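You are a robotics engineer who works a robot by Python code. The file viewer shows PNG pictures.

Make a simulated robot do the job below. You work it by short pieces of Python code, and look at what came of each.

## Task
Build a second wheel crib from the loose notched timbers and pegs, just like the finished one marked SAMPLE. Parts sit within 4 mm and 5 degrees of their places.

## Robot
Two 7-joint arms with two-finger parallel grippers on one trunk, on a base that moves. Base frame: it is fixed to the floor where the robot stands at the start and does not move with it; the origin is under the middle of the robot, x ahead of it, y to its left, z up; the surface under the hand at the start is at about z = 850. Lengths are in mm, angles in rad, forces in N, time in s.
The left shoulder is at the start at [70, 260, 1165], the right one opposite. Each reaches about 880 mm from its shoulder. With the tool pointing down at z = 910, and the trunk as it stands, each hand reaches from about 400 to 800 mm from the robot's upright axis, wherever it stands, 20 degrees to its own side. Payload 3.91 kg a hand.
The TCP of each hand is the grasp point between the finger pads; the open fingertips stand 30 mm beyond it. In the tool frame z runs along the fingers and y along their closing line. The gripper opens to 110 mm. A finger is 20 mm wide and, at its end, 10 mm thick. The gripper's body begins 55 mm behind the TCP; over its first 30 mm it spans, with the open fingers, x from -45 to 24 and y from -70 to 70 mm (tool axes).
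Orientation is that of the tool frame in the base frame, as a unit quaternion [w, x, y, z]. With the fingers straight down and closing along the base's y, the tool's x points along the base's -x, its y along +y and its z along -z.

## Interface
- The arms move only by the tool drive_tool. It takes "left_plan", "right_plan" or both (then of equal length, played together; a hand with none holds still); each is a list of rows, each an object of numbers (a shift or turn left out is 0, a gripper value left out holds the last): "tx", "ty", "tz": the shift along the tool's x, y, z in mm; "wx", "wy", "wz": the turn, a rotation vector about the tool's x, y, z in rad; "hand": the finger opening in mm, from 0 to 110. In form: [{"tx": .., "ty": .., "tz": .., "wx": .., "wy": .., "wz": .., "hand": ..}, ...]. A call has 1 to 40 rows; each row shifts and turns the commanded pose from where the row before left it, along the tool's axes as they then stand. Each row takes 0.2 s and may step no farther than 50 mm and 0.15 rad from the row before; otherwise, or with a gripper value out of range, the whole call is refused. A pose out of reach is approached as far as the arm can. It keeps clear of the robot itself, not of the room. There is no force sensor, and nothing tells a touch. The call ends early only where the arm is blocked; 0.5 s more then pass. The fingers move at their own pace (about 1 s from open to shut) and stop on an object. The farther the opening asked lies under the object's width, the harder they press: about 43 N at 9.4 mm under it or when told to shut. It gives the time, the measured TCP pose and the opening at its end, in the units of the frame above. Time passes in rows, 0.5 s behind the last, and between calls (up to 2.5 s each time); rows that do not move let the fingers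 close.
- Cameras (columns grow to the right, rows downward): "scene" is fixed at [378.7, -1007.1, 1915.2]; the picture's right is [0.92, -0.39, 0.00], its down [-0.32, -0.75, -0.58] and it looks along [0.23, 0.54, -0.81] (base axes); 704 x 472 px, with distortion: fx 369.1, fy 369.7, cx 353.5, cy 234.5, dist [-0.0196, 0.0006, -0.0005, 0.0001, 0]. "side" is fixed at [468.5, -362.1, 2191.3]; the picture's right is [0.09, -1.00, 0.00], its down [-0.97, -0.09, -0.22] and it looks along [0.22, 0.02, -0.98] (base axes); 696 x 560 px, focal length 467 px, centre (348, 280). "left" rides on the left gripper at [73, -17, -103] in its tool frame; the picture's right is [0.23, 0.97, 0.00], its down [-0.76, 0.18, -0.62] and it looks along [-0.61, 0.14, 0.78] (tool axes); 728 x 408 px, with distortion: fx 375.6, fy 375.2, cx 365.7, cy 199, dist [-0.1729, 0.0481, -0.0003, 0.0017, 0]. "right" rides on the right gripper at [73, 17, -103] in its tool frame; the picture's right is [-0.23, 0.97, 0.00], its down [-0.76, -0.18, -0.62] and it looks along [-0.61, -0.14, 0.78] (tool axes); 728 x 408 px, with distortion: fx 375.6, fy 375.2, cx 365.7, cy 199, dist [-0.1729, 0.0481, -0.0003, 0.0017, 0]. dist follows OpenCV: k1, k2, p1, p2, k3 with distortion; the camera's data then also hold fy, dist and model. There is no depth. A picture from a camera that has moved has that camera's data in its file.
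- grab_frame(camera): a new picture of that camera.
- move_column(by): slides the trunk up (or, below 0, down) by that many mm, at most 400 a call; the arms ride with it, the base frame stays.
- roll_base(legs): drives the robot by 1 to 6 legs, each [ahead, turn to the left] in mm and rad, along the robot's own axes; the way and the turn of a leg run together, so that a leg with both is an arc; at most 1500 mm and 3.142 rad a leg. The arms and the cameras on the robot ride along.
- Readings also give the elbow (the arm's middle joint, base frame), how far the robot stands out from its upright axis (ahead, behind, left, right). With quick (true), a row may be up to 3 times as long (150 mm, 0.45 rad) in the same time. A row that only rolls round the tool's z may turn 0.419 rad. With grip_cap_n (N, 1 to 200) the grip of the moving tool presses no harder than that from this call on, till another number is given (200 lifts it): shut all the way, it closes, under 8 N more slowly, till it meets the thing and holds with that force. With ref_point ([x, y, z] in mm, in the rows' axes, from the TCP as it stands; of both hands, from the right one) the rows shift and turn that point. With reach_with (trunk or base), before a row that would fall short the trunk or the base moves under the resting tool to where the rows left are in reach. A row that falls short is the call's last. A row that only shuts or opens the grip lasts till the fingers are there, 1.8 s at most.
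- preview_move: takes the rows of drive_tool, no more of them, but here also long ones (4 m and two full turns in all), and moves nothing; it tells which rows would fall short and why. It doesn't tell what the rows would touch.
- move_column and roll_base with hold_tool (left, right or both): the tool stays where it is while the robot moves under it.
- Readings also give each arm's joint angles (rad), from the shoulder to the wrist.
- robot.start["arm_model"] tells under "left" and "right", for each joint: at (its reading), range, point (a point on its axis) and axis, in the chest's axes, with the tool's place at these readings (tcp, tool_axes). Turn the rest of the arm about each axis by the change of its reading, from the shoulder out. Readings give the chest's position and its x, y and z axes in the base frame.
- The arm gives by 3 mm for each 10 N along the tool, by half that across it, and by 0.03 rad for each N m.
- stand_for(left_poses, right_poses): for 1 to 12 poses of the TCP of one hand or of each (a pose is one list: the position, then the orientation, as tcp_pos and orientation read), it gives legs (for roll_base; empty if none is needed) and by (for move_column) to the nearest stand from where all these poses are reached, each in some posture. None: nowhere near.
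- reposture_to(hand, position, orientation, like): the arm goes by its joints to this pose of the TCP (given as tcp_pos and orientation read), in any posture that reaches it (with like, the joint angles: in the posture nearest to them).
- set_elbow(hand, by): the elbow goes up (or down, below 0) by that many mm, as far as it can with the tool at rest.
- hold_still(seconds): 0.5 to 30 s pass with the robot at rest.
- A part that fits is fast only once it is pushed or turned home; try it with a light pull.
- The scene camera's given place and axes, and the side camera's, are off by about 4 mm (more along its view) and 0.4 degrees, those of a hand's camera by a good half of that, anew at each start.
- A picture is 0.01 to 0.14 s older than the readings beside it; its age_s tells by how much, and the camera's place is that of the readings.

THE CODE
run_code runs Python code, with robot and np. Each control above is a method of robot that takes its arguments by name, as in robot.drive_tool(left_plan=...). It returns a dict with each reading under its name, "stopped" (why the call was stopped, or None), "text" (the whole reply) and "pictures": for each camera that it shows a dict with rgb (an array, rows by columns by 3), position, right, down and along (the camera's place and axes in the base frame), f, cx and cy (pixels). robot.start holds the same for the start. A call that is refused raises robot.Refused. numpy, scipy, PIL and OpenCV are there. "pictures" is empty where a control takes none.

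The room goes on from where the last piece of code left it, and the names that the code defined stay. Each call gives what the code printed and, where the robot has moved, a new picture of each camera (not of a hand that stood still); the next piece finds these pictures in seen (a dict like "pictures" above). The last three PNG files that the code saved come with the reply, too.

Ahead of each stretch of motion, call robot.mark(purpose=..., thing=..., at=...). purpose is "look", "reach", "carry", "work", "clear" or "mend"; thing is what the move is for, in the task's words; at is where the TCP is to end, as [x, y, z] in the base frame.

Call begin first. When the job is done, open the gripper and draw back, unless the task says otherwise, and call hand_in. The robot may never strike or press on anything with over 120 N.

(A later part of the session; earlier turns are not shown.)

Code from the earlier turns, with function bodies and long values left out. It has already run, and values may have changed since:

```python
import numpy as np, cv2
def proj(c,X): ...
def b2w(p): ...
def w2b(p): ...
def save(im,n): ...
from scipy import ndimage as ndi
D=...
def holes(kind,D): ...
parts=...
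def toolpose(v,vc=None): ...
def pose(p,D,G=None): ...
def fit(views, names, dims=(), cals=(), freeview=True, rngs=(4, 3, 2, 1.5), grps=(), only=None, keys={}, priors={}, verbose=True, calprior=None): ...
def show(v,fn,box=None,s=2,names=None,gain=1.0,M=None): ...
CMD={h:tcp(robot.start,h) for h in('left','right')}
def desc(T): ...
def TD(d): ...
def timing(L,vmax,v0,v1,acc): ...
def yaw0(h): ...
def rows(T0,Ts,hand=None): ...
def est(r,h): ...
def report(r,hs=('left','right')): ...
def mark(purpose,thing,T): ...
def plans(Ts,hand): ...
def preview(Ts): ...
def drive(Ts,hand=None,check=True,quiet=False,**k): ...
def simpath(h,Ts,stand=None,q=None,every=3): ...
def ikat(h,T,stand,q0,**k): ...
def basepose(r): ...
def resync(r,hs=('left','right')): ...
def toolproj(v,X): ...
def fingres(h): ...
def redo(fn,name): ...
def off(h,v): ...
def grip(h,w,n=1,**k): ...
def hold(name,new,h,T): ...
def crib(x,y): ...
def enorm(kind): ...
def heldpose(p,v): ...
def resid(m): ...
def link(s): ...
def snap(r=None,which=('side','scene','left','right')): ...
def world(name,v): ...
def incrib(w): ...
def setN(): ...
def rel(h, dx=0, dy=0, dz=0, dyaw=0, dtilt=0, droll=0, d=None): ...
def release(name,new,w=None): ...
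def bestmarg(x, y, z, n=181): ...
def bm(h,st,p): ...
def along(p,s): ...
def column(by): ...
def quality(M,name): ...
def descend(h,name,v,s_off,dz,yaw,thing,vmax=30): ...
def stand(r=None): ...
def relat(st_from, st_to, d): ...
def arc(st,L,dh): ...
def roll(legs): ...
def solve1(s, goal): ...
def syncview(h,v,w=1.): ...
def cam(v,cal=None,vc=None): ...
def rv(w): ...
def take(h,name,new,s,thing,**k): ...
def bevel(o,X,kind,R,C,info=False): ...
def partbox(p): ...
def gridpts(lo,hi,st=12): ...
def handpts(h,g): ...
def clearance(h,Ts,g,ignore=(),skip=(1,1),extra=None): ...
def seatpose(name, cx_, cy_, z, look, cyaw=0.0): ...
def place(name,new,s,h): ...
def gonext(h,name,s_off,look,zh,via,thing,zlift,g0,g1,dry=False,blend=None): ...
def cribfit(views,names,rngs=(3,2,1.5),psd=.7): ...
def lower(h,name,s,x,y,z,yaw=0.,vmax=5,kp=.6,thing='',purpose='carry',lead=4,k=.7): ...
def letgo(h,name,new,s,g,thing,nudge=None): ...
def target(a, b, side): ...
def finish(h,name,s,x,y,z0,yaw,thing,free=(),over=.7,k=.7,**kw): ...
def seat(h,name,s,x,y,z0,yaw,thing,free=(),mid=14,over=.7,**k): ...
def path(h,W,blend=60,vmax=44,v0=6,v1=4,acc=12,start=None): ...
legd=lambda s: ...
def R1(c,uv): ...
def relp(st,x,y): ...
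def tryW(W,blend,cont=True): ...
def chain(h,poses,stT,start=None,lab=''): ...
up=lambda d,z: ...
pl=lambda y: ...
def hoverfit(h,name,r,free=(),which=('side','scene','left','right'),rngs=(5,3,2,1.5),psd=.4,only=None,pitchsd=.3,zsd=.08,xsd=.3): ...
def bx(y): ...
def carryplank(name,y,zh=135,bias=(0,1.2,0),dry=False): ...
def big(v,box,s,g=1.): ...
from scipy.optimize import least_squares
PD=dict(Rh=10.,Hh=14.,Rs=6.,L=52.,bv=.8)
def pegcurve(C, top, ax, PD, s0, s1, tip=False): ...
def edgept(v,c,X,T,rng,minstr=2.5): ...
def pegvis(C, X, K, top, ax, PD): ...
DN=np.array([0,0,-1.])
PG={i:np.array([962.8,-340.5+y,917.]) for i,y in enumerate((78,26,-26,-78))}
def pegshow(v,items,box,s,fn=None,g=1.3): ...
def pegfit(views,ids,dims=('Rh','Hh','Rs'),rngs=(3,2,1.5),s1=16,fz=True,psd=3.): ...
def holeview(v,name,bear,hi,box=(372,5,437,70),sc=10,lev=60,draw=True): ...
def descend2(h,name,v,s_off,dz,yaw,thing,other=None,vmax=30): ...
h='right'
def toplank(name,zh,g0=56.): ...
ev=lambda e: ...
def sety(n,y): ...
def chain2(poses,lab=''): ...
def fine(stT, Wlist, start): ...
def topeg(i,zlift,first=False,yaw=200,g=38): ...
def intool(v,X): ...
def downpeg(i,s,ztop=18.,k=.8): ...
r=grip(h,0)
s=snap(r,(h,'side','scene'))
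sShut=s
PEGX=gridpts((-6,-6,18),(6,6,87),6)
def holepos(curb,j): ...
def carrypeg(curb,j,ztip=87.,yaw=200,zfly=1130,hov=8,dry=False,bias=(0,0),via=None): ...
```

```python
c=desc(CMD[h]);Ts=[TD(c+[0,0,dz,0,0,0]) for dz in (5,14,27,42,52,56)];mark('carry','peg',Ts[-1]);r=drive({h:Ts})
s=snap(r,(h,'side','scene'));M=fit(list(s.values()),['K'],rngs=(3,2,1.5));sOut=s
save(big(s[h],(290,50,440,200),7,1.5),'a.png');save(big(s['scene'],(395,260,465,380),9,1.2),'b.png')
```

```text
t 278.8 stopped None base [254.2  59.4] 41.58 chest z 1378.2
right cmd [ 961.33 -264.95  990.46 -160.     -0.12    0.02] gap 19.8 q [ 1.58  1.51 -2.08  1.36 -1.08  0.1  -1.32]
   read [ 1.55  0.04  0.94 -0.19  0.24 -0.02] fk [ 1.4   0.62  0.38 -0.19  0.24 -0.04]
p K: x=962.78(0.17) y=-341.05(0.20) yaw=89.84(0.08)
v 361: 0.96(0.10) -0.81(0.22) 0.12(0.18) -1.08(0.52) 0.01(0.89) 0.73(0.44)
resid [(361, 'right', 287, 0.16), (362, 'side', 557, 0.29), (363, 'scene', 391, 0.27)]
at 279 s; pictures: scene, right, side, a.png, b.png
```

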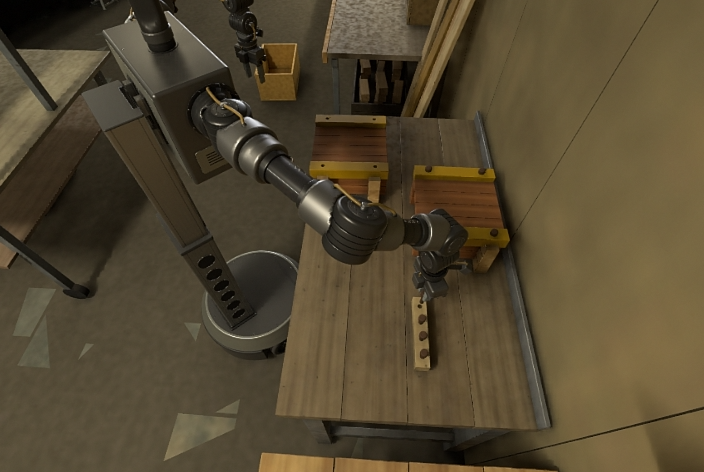

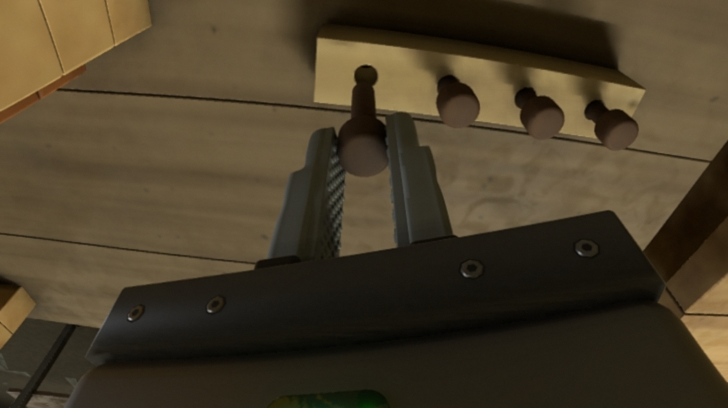

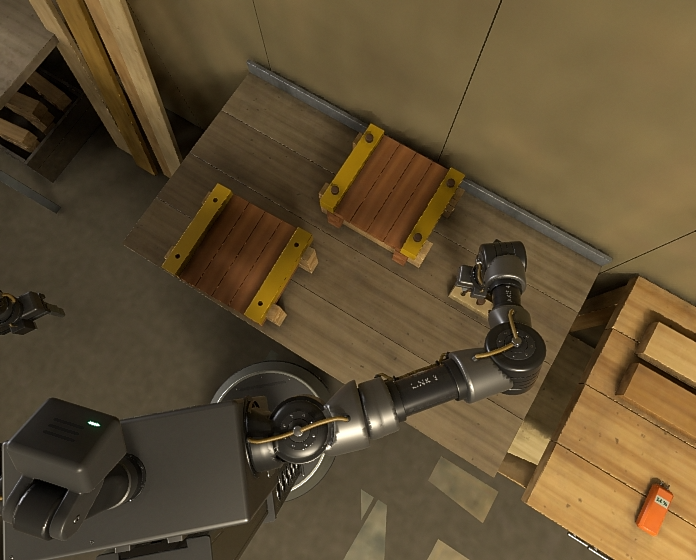

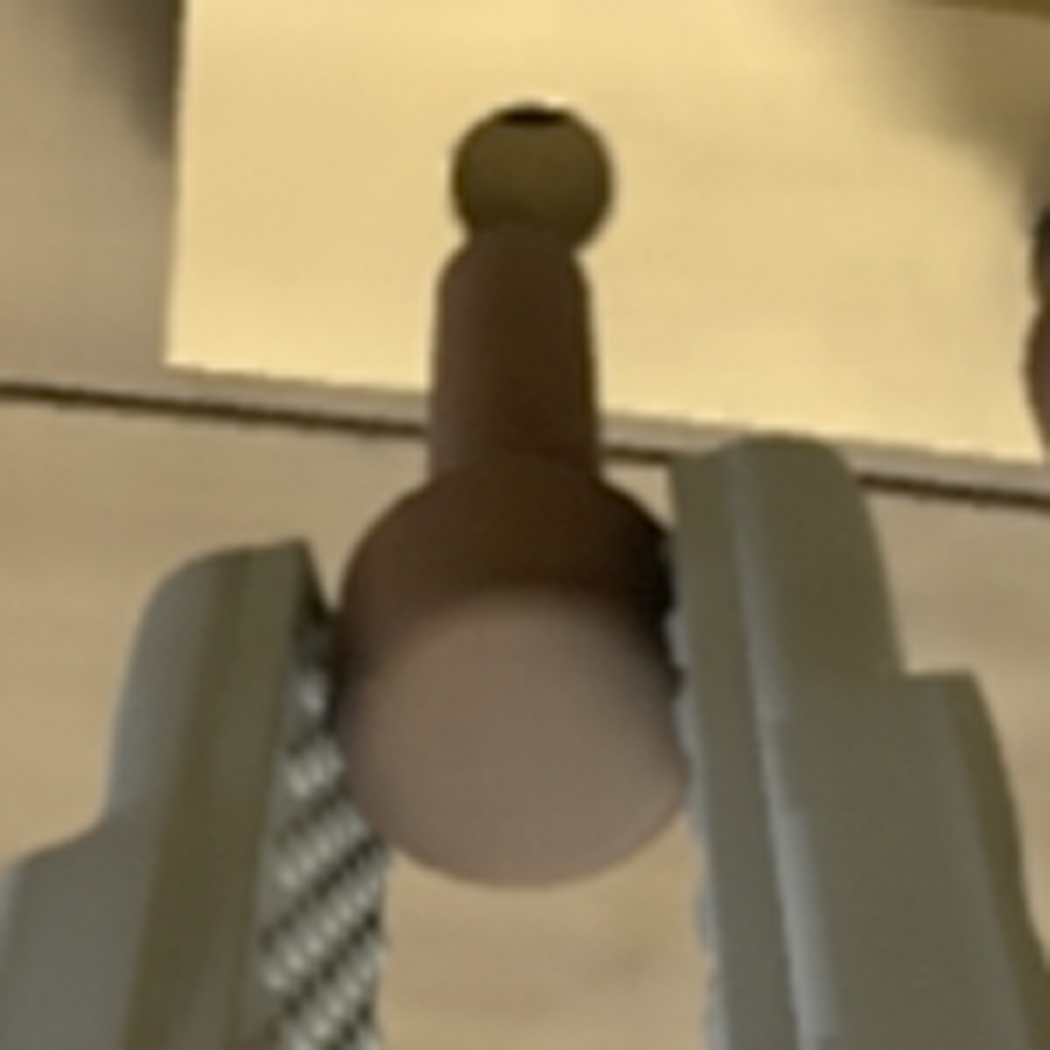

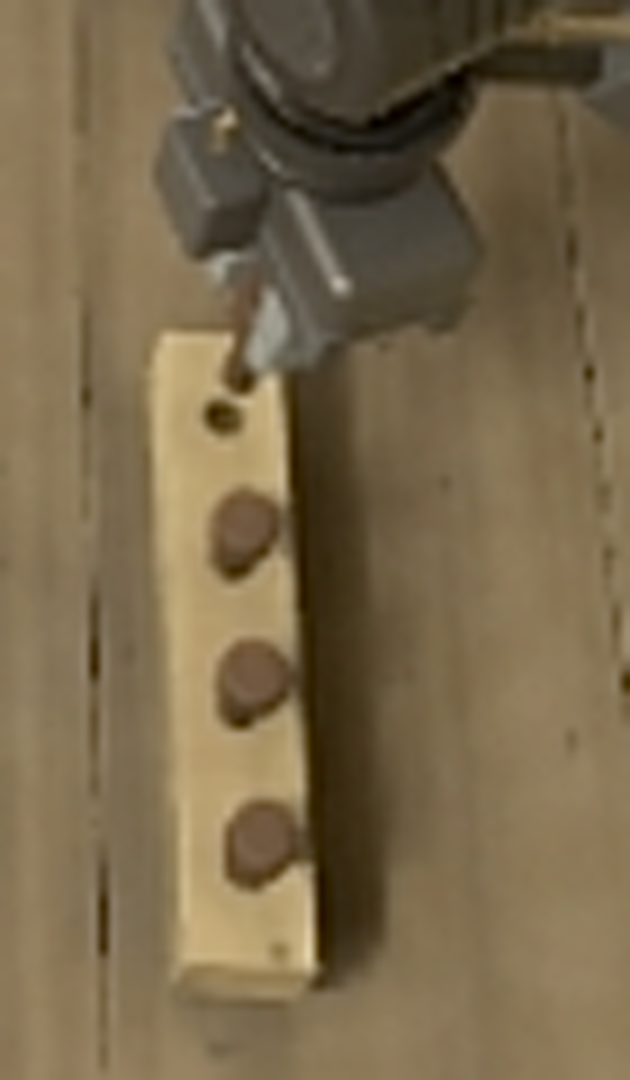

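```python
PD['Lc']=51.
HP=dict(x=.8,y=0.,z=18.1,ax=0.,ay=0.)
def hpgeom(v,HP,PD):
    t,R=toolpose(v);top=t+R@[HP['x'],HP['y'],HP['z']];a=np.array([HP['ax'],HP['ay'],1.]);return top,R@a/np.linalg.norm(a)
def hpcurve(v,c,HP,PD,vis=None):
    top,ax=hpgeom(v,HP,PD);C=c['position'];X,T,K=pegcurve(C,top,ax,PD,20,47)
    d=C-top;u=d-ax*(d@ax);u/=np.linalg.norm(u);w=np.cross(ax,u);ang=np.linspace(-1.2,1.2,13)
    ring=lambda a:top+ax*(PD['Hh']+PD['Lc'])+PD['Rs']*(np.outer(np.cos(a),u)+np.outer(np.sin(a),w))
    return np.r_[X,ring(ang)],np.r_[T,ring(ang+.01)-ring(ang)],np.r_[K,['tip']*len(ang)]
def hpfit(v,free=('x','y','z','ax','ay'),dims=(),rngs=(3,2,1.2),sd=dict(x=1.,y=.3,z=.25,ax=.02,ay=.01),use=('top','under','shank','tip'),maxs=99,verbose=True):
    c=cam(v);x00=np.array([HP[k] for k in free]+[PD[k] for k in dims]);sdv=np.array([sd[k] for k in free]+[5.]*len(dims))
    for rng in rngs:
        X,T,K=hpcurve(v,c,HP,PD);uv,n,ok=edgept(v,c,X,T,rng,1.5);top,ax=hpgeom(v,HP,PD);ok&=pegvis(c['position'],X,K,top,ax,PD)&np.isin(K,use)
        yy=np.abs(intool(v,X)[:,1]);ok&=(yy<8.3)&((X-top)@ax<PD['Hh']+maxs)
        def f(x):
            H=dict(HP,**dict(zip(free,x)));P=dict(PD,**dict(zip(dims,x[len(free):])))
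            return np.r_[((proj(c,hpcurve(v,c,H,P)[0])-uv)*n).sum(1)[ok],(x-x00)/sdv*.3]
        R_=least_squares(f,np.array([HP[k] for k in free]+[PD[k] for k in dims]),loss='soft_l1',f_scale=.3,x_scale=sdv,jac='3-point')
        HP.update(zip(free,map(float,R_.x)));PD.update(zip(dims,map(float,R_.x[len(free):])))
    if verbose: print({k:round(x,4) for k,x in HP.items()},{k:round(PD[k],2) for k in dims},'res',round(np.median(np.abs(R_.fun[:ok.sum()])),2),{k:int((ok&(K==k)).sum()) for k in use})
    return uv[ok]
def hpshow(v,fn,box=(300,50,430,190),sc=7,g=1.5,pts=None,extra=()):
    im=big(v,box,sc,g);c=cam(v);X,T,K=hpcurve(v,c,HP,PD);top,ax=hpgeom(v,HP,PD);X=X[pegvis(c['position'],X,K,top,ax,PD)]
    f=lambda uv:tuple(np.round(((uv-box[:2]+.5)*sc-.5)*8).astype(int).tolist())
    for uv in proj(c,X): cv2.circle(im,f(uv),14,(0,255,255),-1,cv2.LINE_AA,3)
    for E in extra:
        for uv in proj(c,E): cv2.circle(im,f(uv),12,(255,0,255),-1,cv2.LINE_AA,3)
    if pts is not None:
        for uv in pts: cv2.circle(im,f(uv),9,(255,0,0),-1,cv2.LINE_AA,3)
    save(im,fn)
v=sShut[h];t,R=toolpose(v);q=intool(v,b2w(PG[0]));a=R.T@DN;print(q,a)
HP=dict(x=q[0],y=0.,z=q[2],ax=a[0],ay=0.)
pts=hpfit(sOut[h],free=('x','y','ay'),dims=('Lc','Rs'),rngs=(4,2,1.2));hpshow(sOut[h],'a.png',pts=pts)
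```

```text
[ 0.94 -0.76 18.14] [-0. -0.  1.]
{'x': 0.7244, 'y': -0.0504, 'z': np.float64(18.1357), 'ax': np.float64(-0.0023), 'ay': -0.0128} {'Lc': 49.33, 'Rs': 5.83} res 0.09 {'top': 6, 'under': 2, 'shank': 24, 'tip': 12}
at 279 s; pictures: a.png
```

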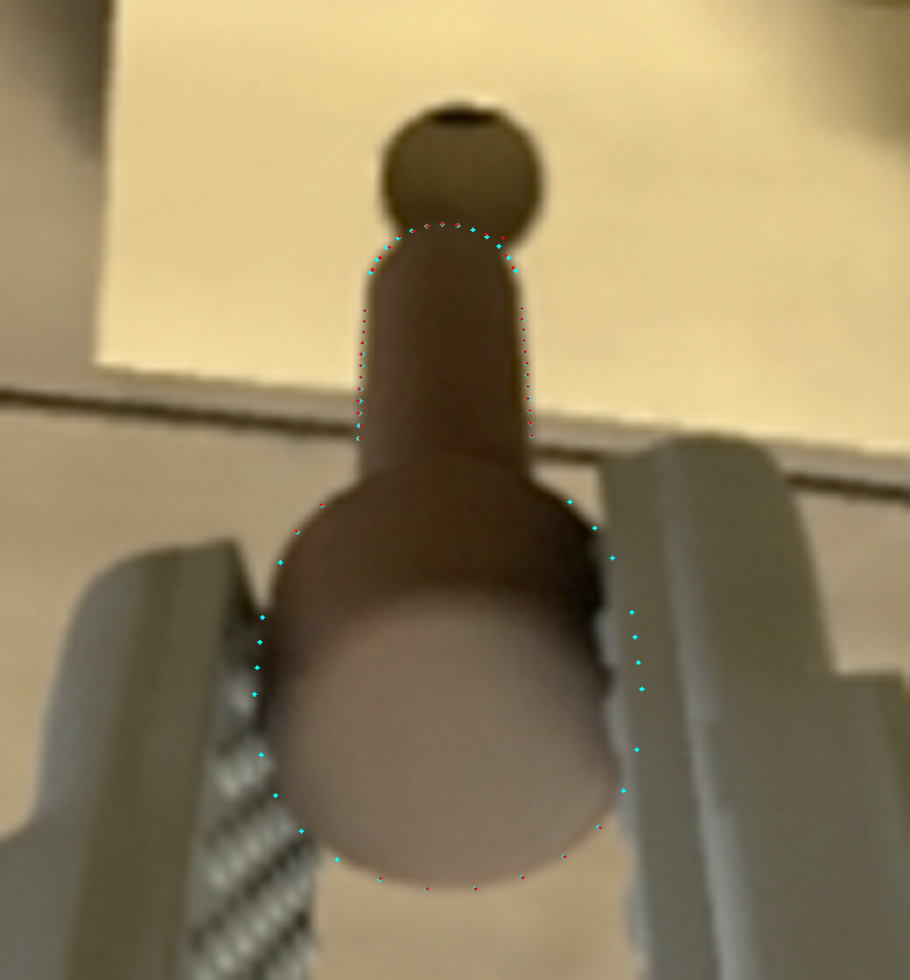

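```python
PD['L']=55.
def pegpose(ho,gap,yaw):
    # TCP pose that holds the peg plumb with its tip gap above the point ho
    d=np.array([0,0,0,yaw,-np.degrees(HP['ax']),np.degrees(HP['ay'])]);R=TD(d)[1]
    d[:3]=w2b(b2w(np.array(ho)+[0,0,gap+PD['L']+PD['Hh']])-R@[HP['x'],HP['y'],HP['z']]);return d
def carrypeg(curb,j,yaw=200,zfly=1130,hov=7,dry=False,bias=(0,0,0),via=None,out=False):
    c=desc(CMD[h]);ho=holepos(curb,j);tg=pegpose(ho,hov,yaw)+np.r_[bias,0,0,0]
    T1=[] if out else [TD(c+[0,0,dz,0,0,0]) for dz in (5,14,27)]
    W=[[c[0],c[1],1003,*c[3:]],[895,-165,1032,*c[3:]]]+(via or [[822,50,zfly-8,c[3]]])+[[tg[0],tg[1],zfly+4,*tg[3:]],tg]
    Ts=T1+path(h,W,blend=[(22,50),100]+[110]*(len(W)-4)+[(70,14)],vmax=45,v0=16 if T1 else 6,start=T1[-1] if T1 else None);print(len(Ts))
    clearance(h,Ts,22,extra=PEGX,ignore=('K',));pr=preview({h:Ts})
    if dry or not pr['text'].startswith('every'): simpath(h,Ts);return
    mark('carry','peg',Ts[-1]);r=drive({h:Ts});s=snap(r,(h,'side','scene'));return s
s=carrypeg('nCl',1,out=True)
def maskpeg(v):
    c=cam(v);top,ax=hpgeom(v,HP,PD);m=v['c']['mask'].astype(np.uint8).copy()
    for z,R_ in [(z,PD['Rh']+2) for z in(0,7,14)]+[(z,PD['Rs']+2) for z in np.arange(16,70,4)]:
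        X=top+ax*z;uv=proj(c,X[None])[0];cv2.circle(m,(int(uv[0]),int(uv[1])),int(R_*c['f']/np.linalg.norm(X-c['position'])*1.1)+2,0,-1)
    v['c']['mask']=m.astype(bool)
maskpeg(s[h]);M=fit(list(s.values()),[],rngs=(5,3,2,1.5));show(s[h],'a.png');hpshow(s[h],'b.png')
```

```text
21
clear sCr:89 sCr:77 sCr:64 sCr:65 sCr:59 sCr:61 sCr:72 sCr:89 sP1:105 n5f:91 n5f:62 nCr:30 nCr:26 nCr:29 nP1:49 nP2:50 nP2:51 nCl:35 nCl:29 nCl:16 nCl:6
every row is in reach
t 283.4 stopped None base [254.2  59.4] 41.58 chest z 1375.7
right cmd [ 804.5   439.72 1106.49 -160.      0.13   -0.73] gap 19.8 q [ 1.71 -0.16 -2.24  0.68 -1.22  0.61 -0.29]
   read [ 0.21 -0.29 -1.69 -0.19 -0.09  0.05] fk [-0.17 -0.49 -1.01 -0.2   0.05  0.09]
v 364: 1.10(0.12) -1.26(0.14) -1.06(0.20) -0.09(0.84) 0.04(0.83) -0.18(0.46)
resid [(364, 'right', 362, 0.48), (365, 'side', 362, 0.17), (366, 'scene', 558, 0.26)]
at 283 s; pictures: scene, right, side, a.png, b.png
```

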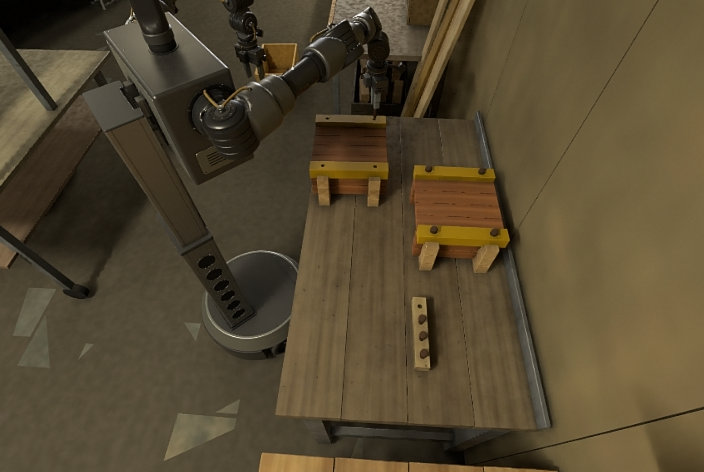

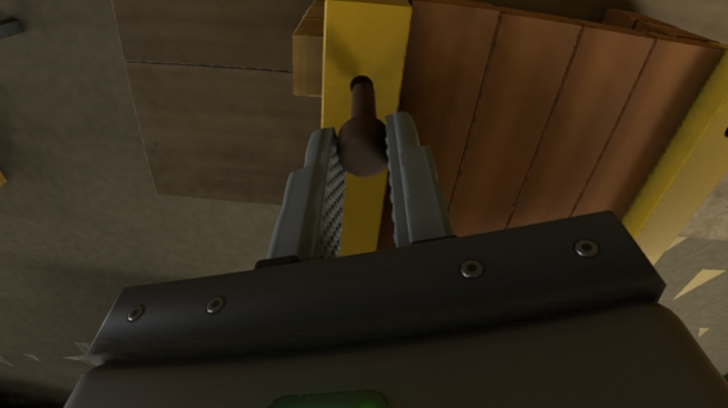

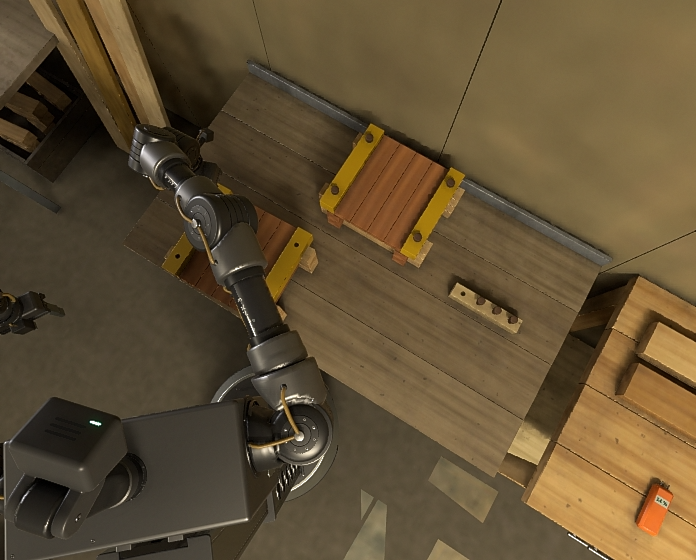

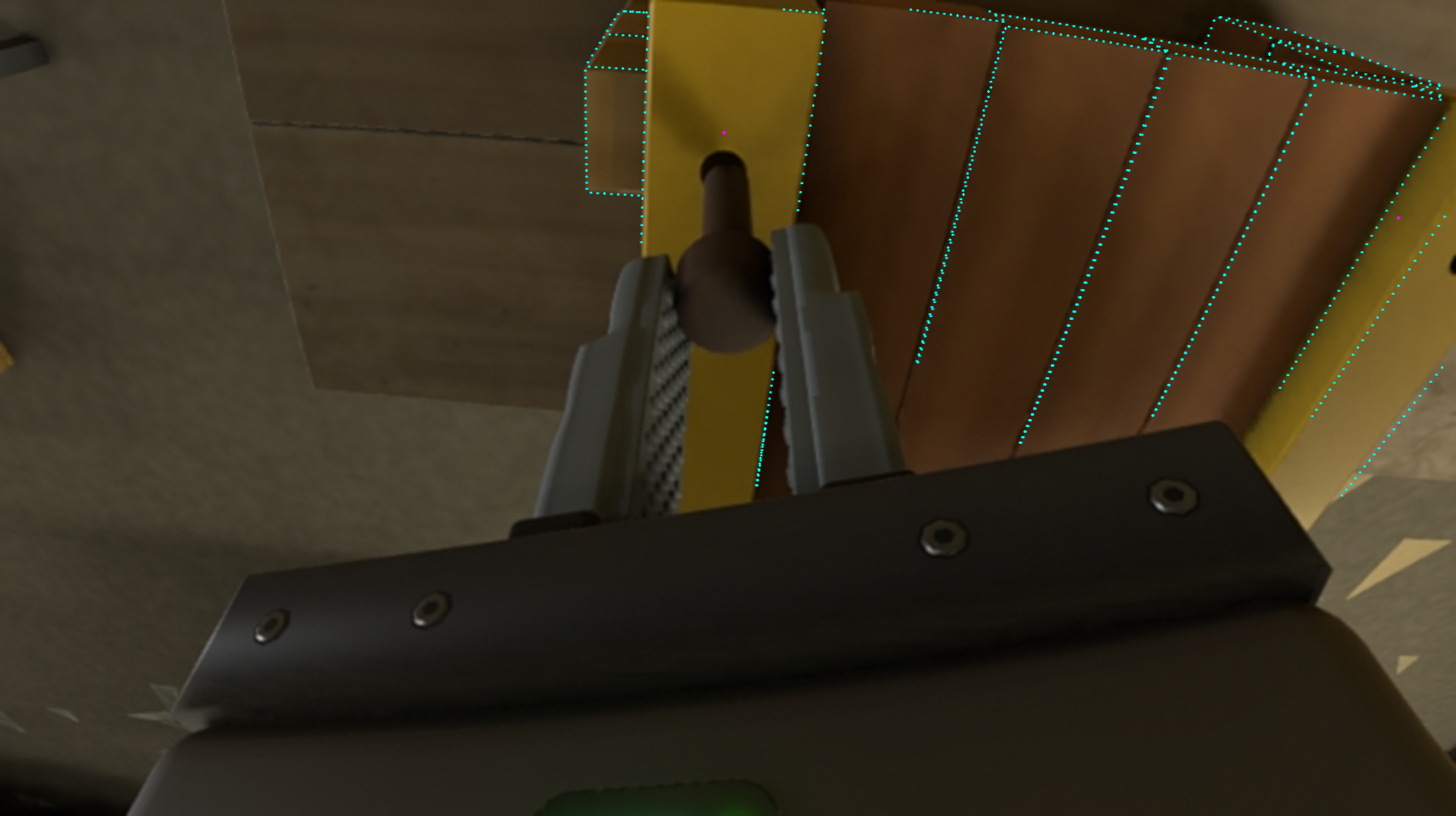

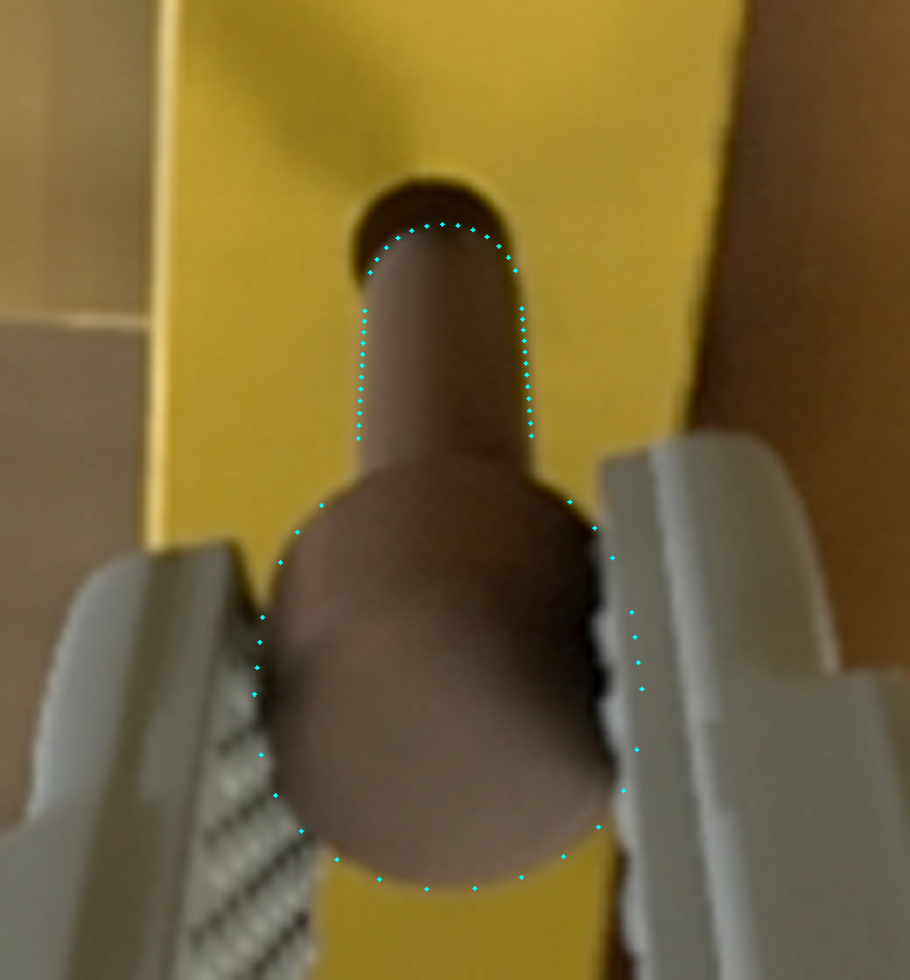

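```python
def rimfit(v,ho,hr=6.5,rngs=(4,2,1.2)):
    c=cam(v);C=c['position'];X0=b2w(ho);u=(C-X0)*[1,1,0];u/=np.linalg.norm(u);w=np.cross(u,[0,0,1.]);a=np.linspace(-1.55,1.55,19);dr=np.outer(np.cos(a),u)+np.outer(np.sin(a),w);tn=-np.outer(np.sin(a),u)+np.outer(np.cos(a),w)
    x=np.array([0,0,hr])
    for rng in rngs:
        P=lambda x:X0+x[0]*u+x[1]*w+x[2]*dr
        uv=proj(c,P(x));t=proj(c,P(x)+.1*tn)-uv;t/=np.linalg.norm(t,axis=1,keepdims=True);n=np.c_[-t[:,1],t[:,0]];n*=np.sign(((proj(c,P(x)+.1*dr)-uv)*n).sum(1))[:,None]
        o=np.arange(-rng-1.5,rng+1.51,.1);Q=uv[:,None]+o[None,:,None]*n[:,None];I=sum(ndi.map_coordinates(v['sm'][i],[Q[...,1],Q[...,0]],order=3,prefilter=False,mode='nearest') for i in(0,1))
        G=ndi.gaussian_filter1d(I,6,axis=1,order=1,mode='nearest');G[:,np.abs(o)>rng]=-9;j=G.argmax(1);m=uv+o[j][:,None]*n;ok=np.abs(o[j])<rng-.15
        R_=least_squares(lambda x:np.r_[((proj(c,P(x))-m)*n).sum(1)[ok],(x[2]-hr)/.15*.3],x,loss='soft_l1',f_scale=.2);x=R_.x
    return w2b(X0+x[0]*u+x[1]*w),x[2],np.median(np.abs(R_.fun)),P(x),m[ok]
def pegerr(s,curb,j,fn='b.png'):
    v=s[h];ho=holepos(curb,j);hc,hr,res,ring,pts=rimfit(v,ho);top,ax=hpgeom(v,HP,PD);top=w2b(top);ax=w2b(ax);onp=top+ax*(top[2]-ho[2])/-ax[2]
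    e=hc-onp;gap=top[2]-PD['Hh']-PD['L']-ho[2];print('hole',hc,'model',ho,'r',round(hr,2),'res',round(res,2),'| move by',e[:2],'tip gap',round(gap,2),'lean deg',np.degrees(ax[:2]),'off',off(h,v))
    hpshow(v,fn,pts=pts,extra=[ring]);return e,gap,ax
e,gap,ax=pegerr(s,'nCl',1)
```

```text
hole [ 805.67  439.78 1012.56] model [ 805.28  439.81 1012.56] r 6.38 res 0.02 | move by [-0.91  0.75] tip gap 5.01 lean deg [-0.02  0.04] off [ 1.33 -0.84 -1.99 -0.21 -0.01  0.04]
at 283 s; pictures: b.png
```

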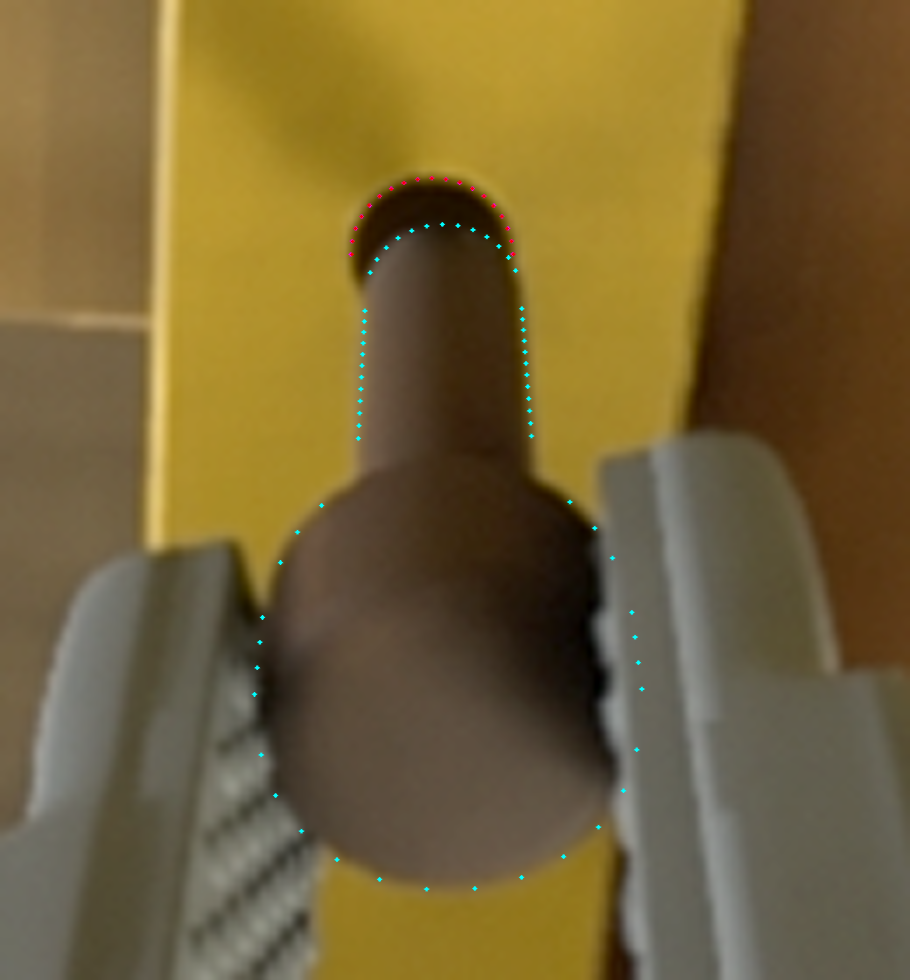

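```python
def pegdown(e,gap,depth,ax=None,k=.75,vmax=6,purpose='carry',lead=2.):
    c=desc(CMD[h]);a=c+[e[0]*k,e[1]*k,-min(lead,max(gap-2,0.5)),0,0,0];b=a.copy();b[2]=c[2]-gap-depth
    n=max(1,int(np.ceil((a[2]-b[2])/vmax)));Ts=[TD(a)]+[TD(a+(b-a)*t) for t in np.linspace(0,1,n+1)[1:]]
    mark(purpose,'peg',Ts[-1]);r=drive({h:Ts});s=snap(r,(h,'side','scene'));maskpeg(s[h]);return s
def cribnow(s,names=()):
    pr={}
    for n in names: pr.update({(n,'dx'):(parts[n].get('dx',0),.4),(n,'dy'):(parts[n].get('dy',0),.4),(n,'yaw'):(parts[n]['yaw'],.12)})
    M=fit(list(s.values()),list(names),rngs=(4,3,2,1.5),priors=pr,verbose=False)
    for n in names: print('  ',n,incrib(world(n,None))[[0,1,3]],quality(M,n))
s=pegdown(e,gap,10,vmax=5);cribnow(s)
e,gap,ax=pegerr(s,'nCl',1)
```

```text
t 284.6 stopped None base [254.2  59.4] 41.58 chest z 1376.2
right cmd [ 803.82  440.28 1091.48 -160.      0.13   -0.73] gap 19.8 q [ 1.68 -0.17 -2.25  0.66 -1.2   0.6  -0.28]
   read [ 0.95  0.4  -0.68 -0.19  0.03 -0.06] fk [ 0.54  0.03 -1.37 -0.25 -0.01 -0.13]
hole [ 805.67  439.55 1012.56] model [ 805.28  439.81 1012.56] r 6.34 res 0.1 | move by [-0.05 -0.71] tip gap -8.42 lean deg [ 0.02 -0.15] off [ 1.08  0.09 -0.41 -0.3  -0.03 -0.14]
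at 285 s; pictures: scene, right, side, b.png
```

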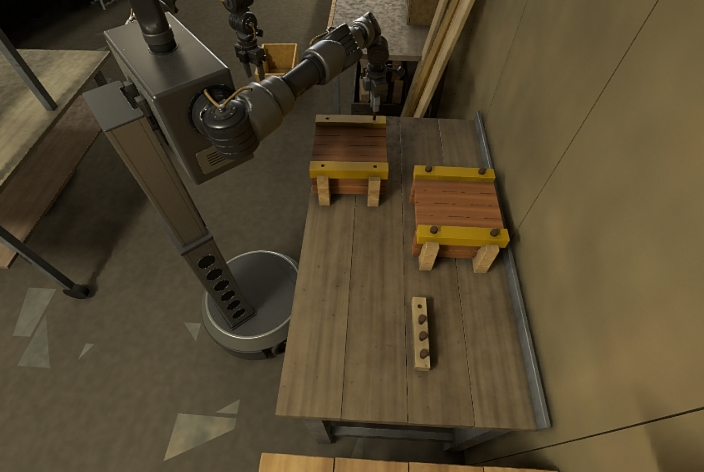

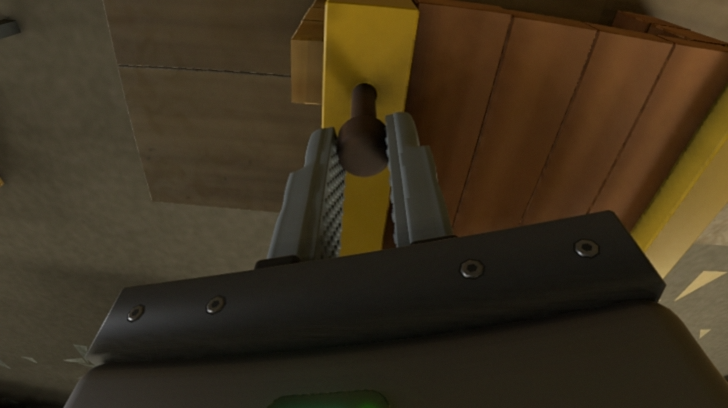

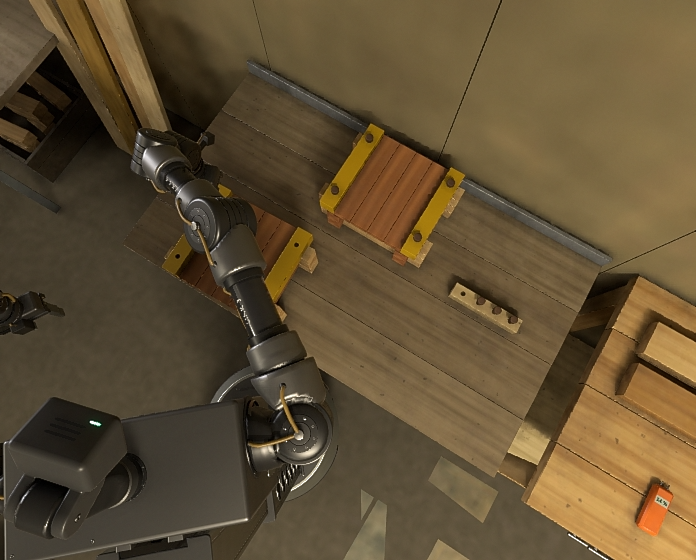

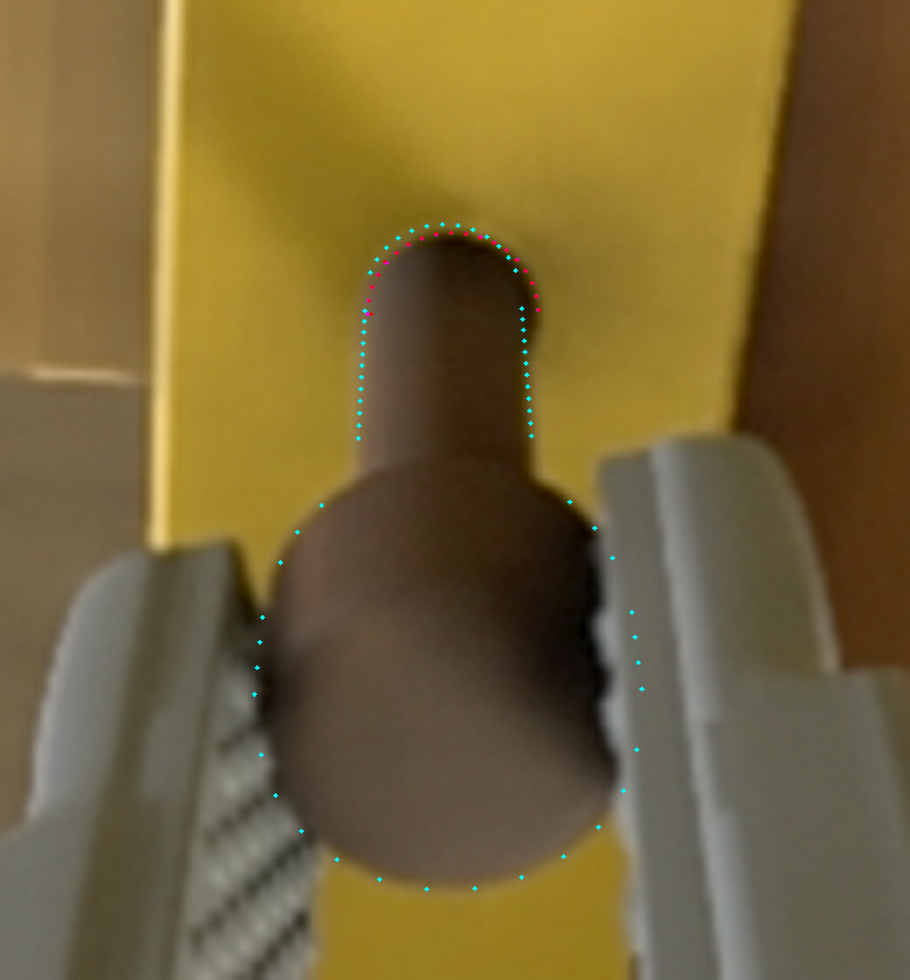

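```python
s=pegdown(e,gap,45,k=.9,vmax=7,purpose='work',lead=3);cribnow(s,['nCl'])
v=s[h];top,ax=hpgeom(v,HP,PD);print('head underside above curb',w2b(top)[2]-PD['Hh']-1012.56,'off',off(h,v));hpshow(v,'b.png');show(v,'a.png')
```

```text
t 286.3 stopped None base [254.2  59.4] 41.58 chest z 1376.2
right cmd [ 803.78  439.64 1054.91 -160.      0.13   -0.73] gap 19.8 q [ 1.61 -0.19 -2.28  0.62 -1.16  0.59 -0.28]
   read [ 0.72  0.69 -0.21 -0.19  0.03 -0.06] fk [ 0.32  0.35 -0.23 -0.11 -0.05 -0.11]
   nCl [  0.55 127.77  -0.15] (0.19, 102)
head underside above curb 11.169449199026758 off [ 1.17  0.17  0.75 -0.27  0.12 -0.15]
at 286 s; pictures: scene, right, side, b.png, a.png
```

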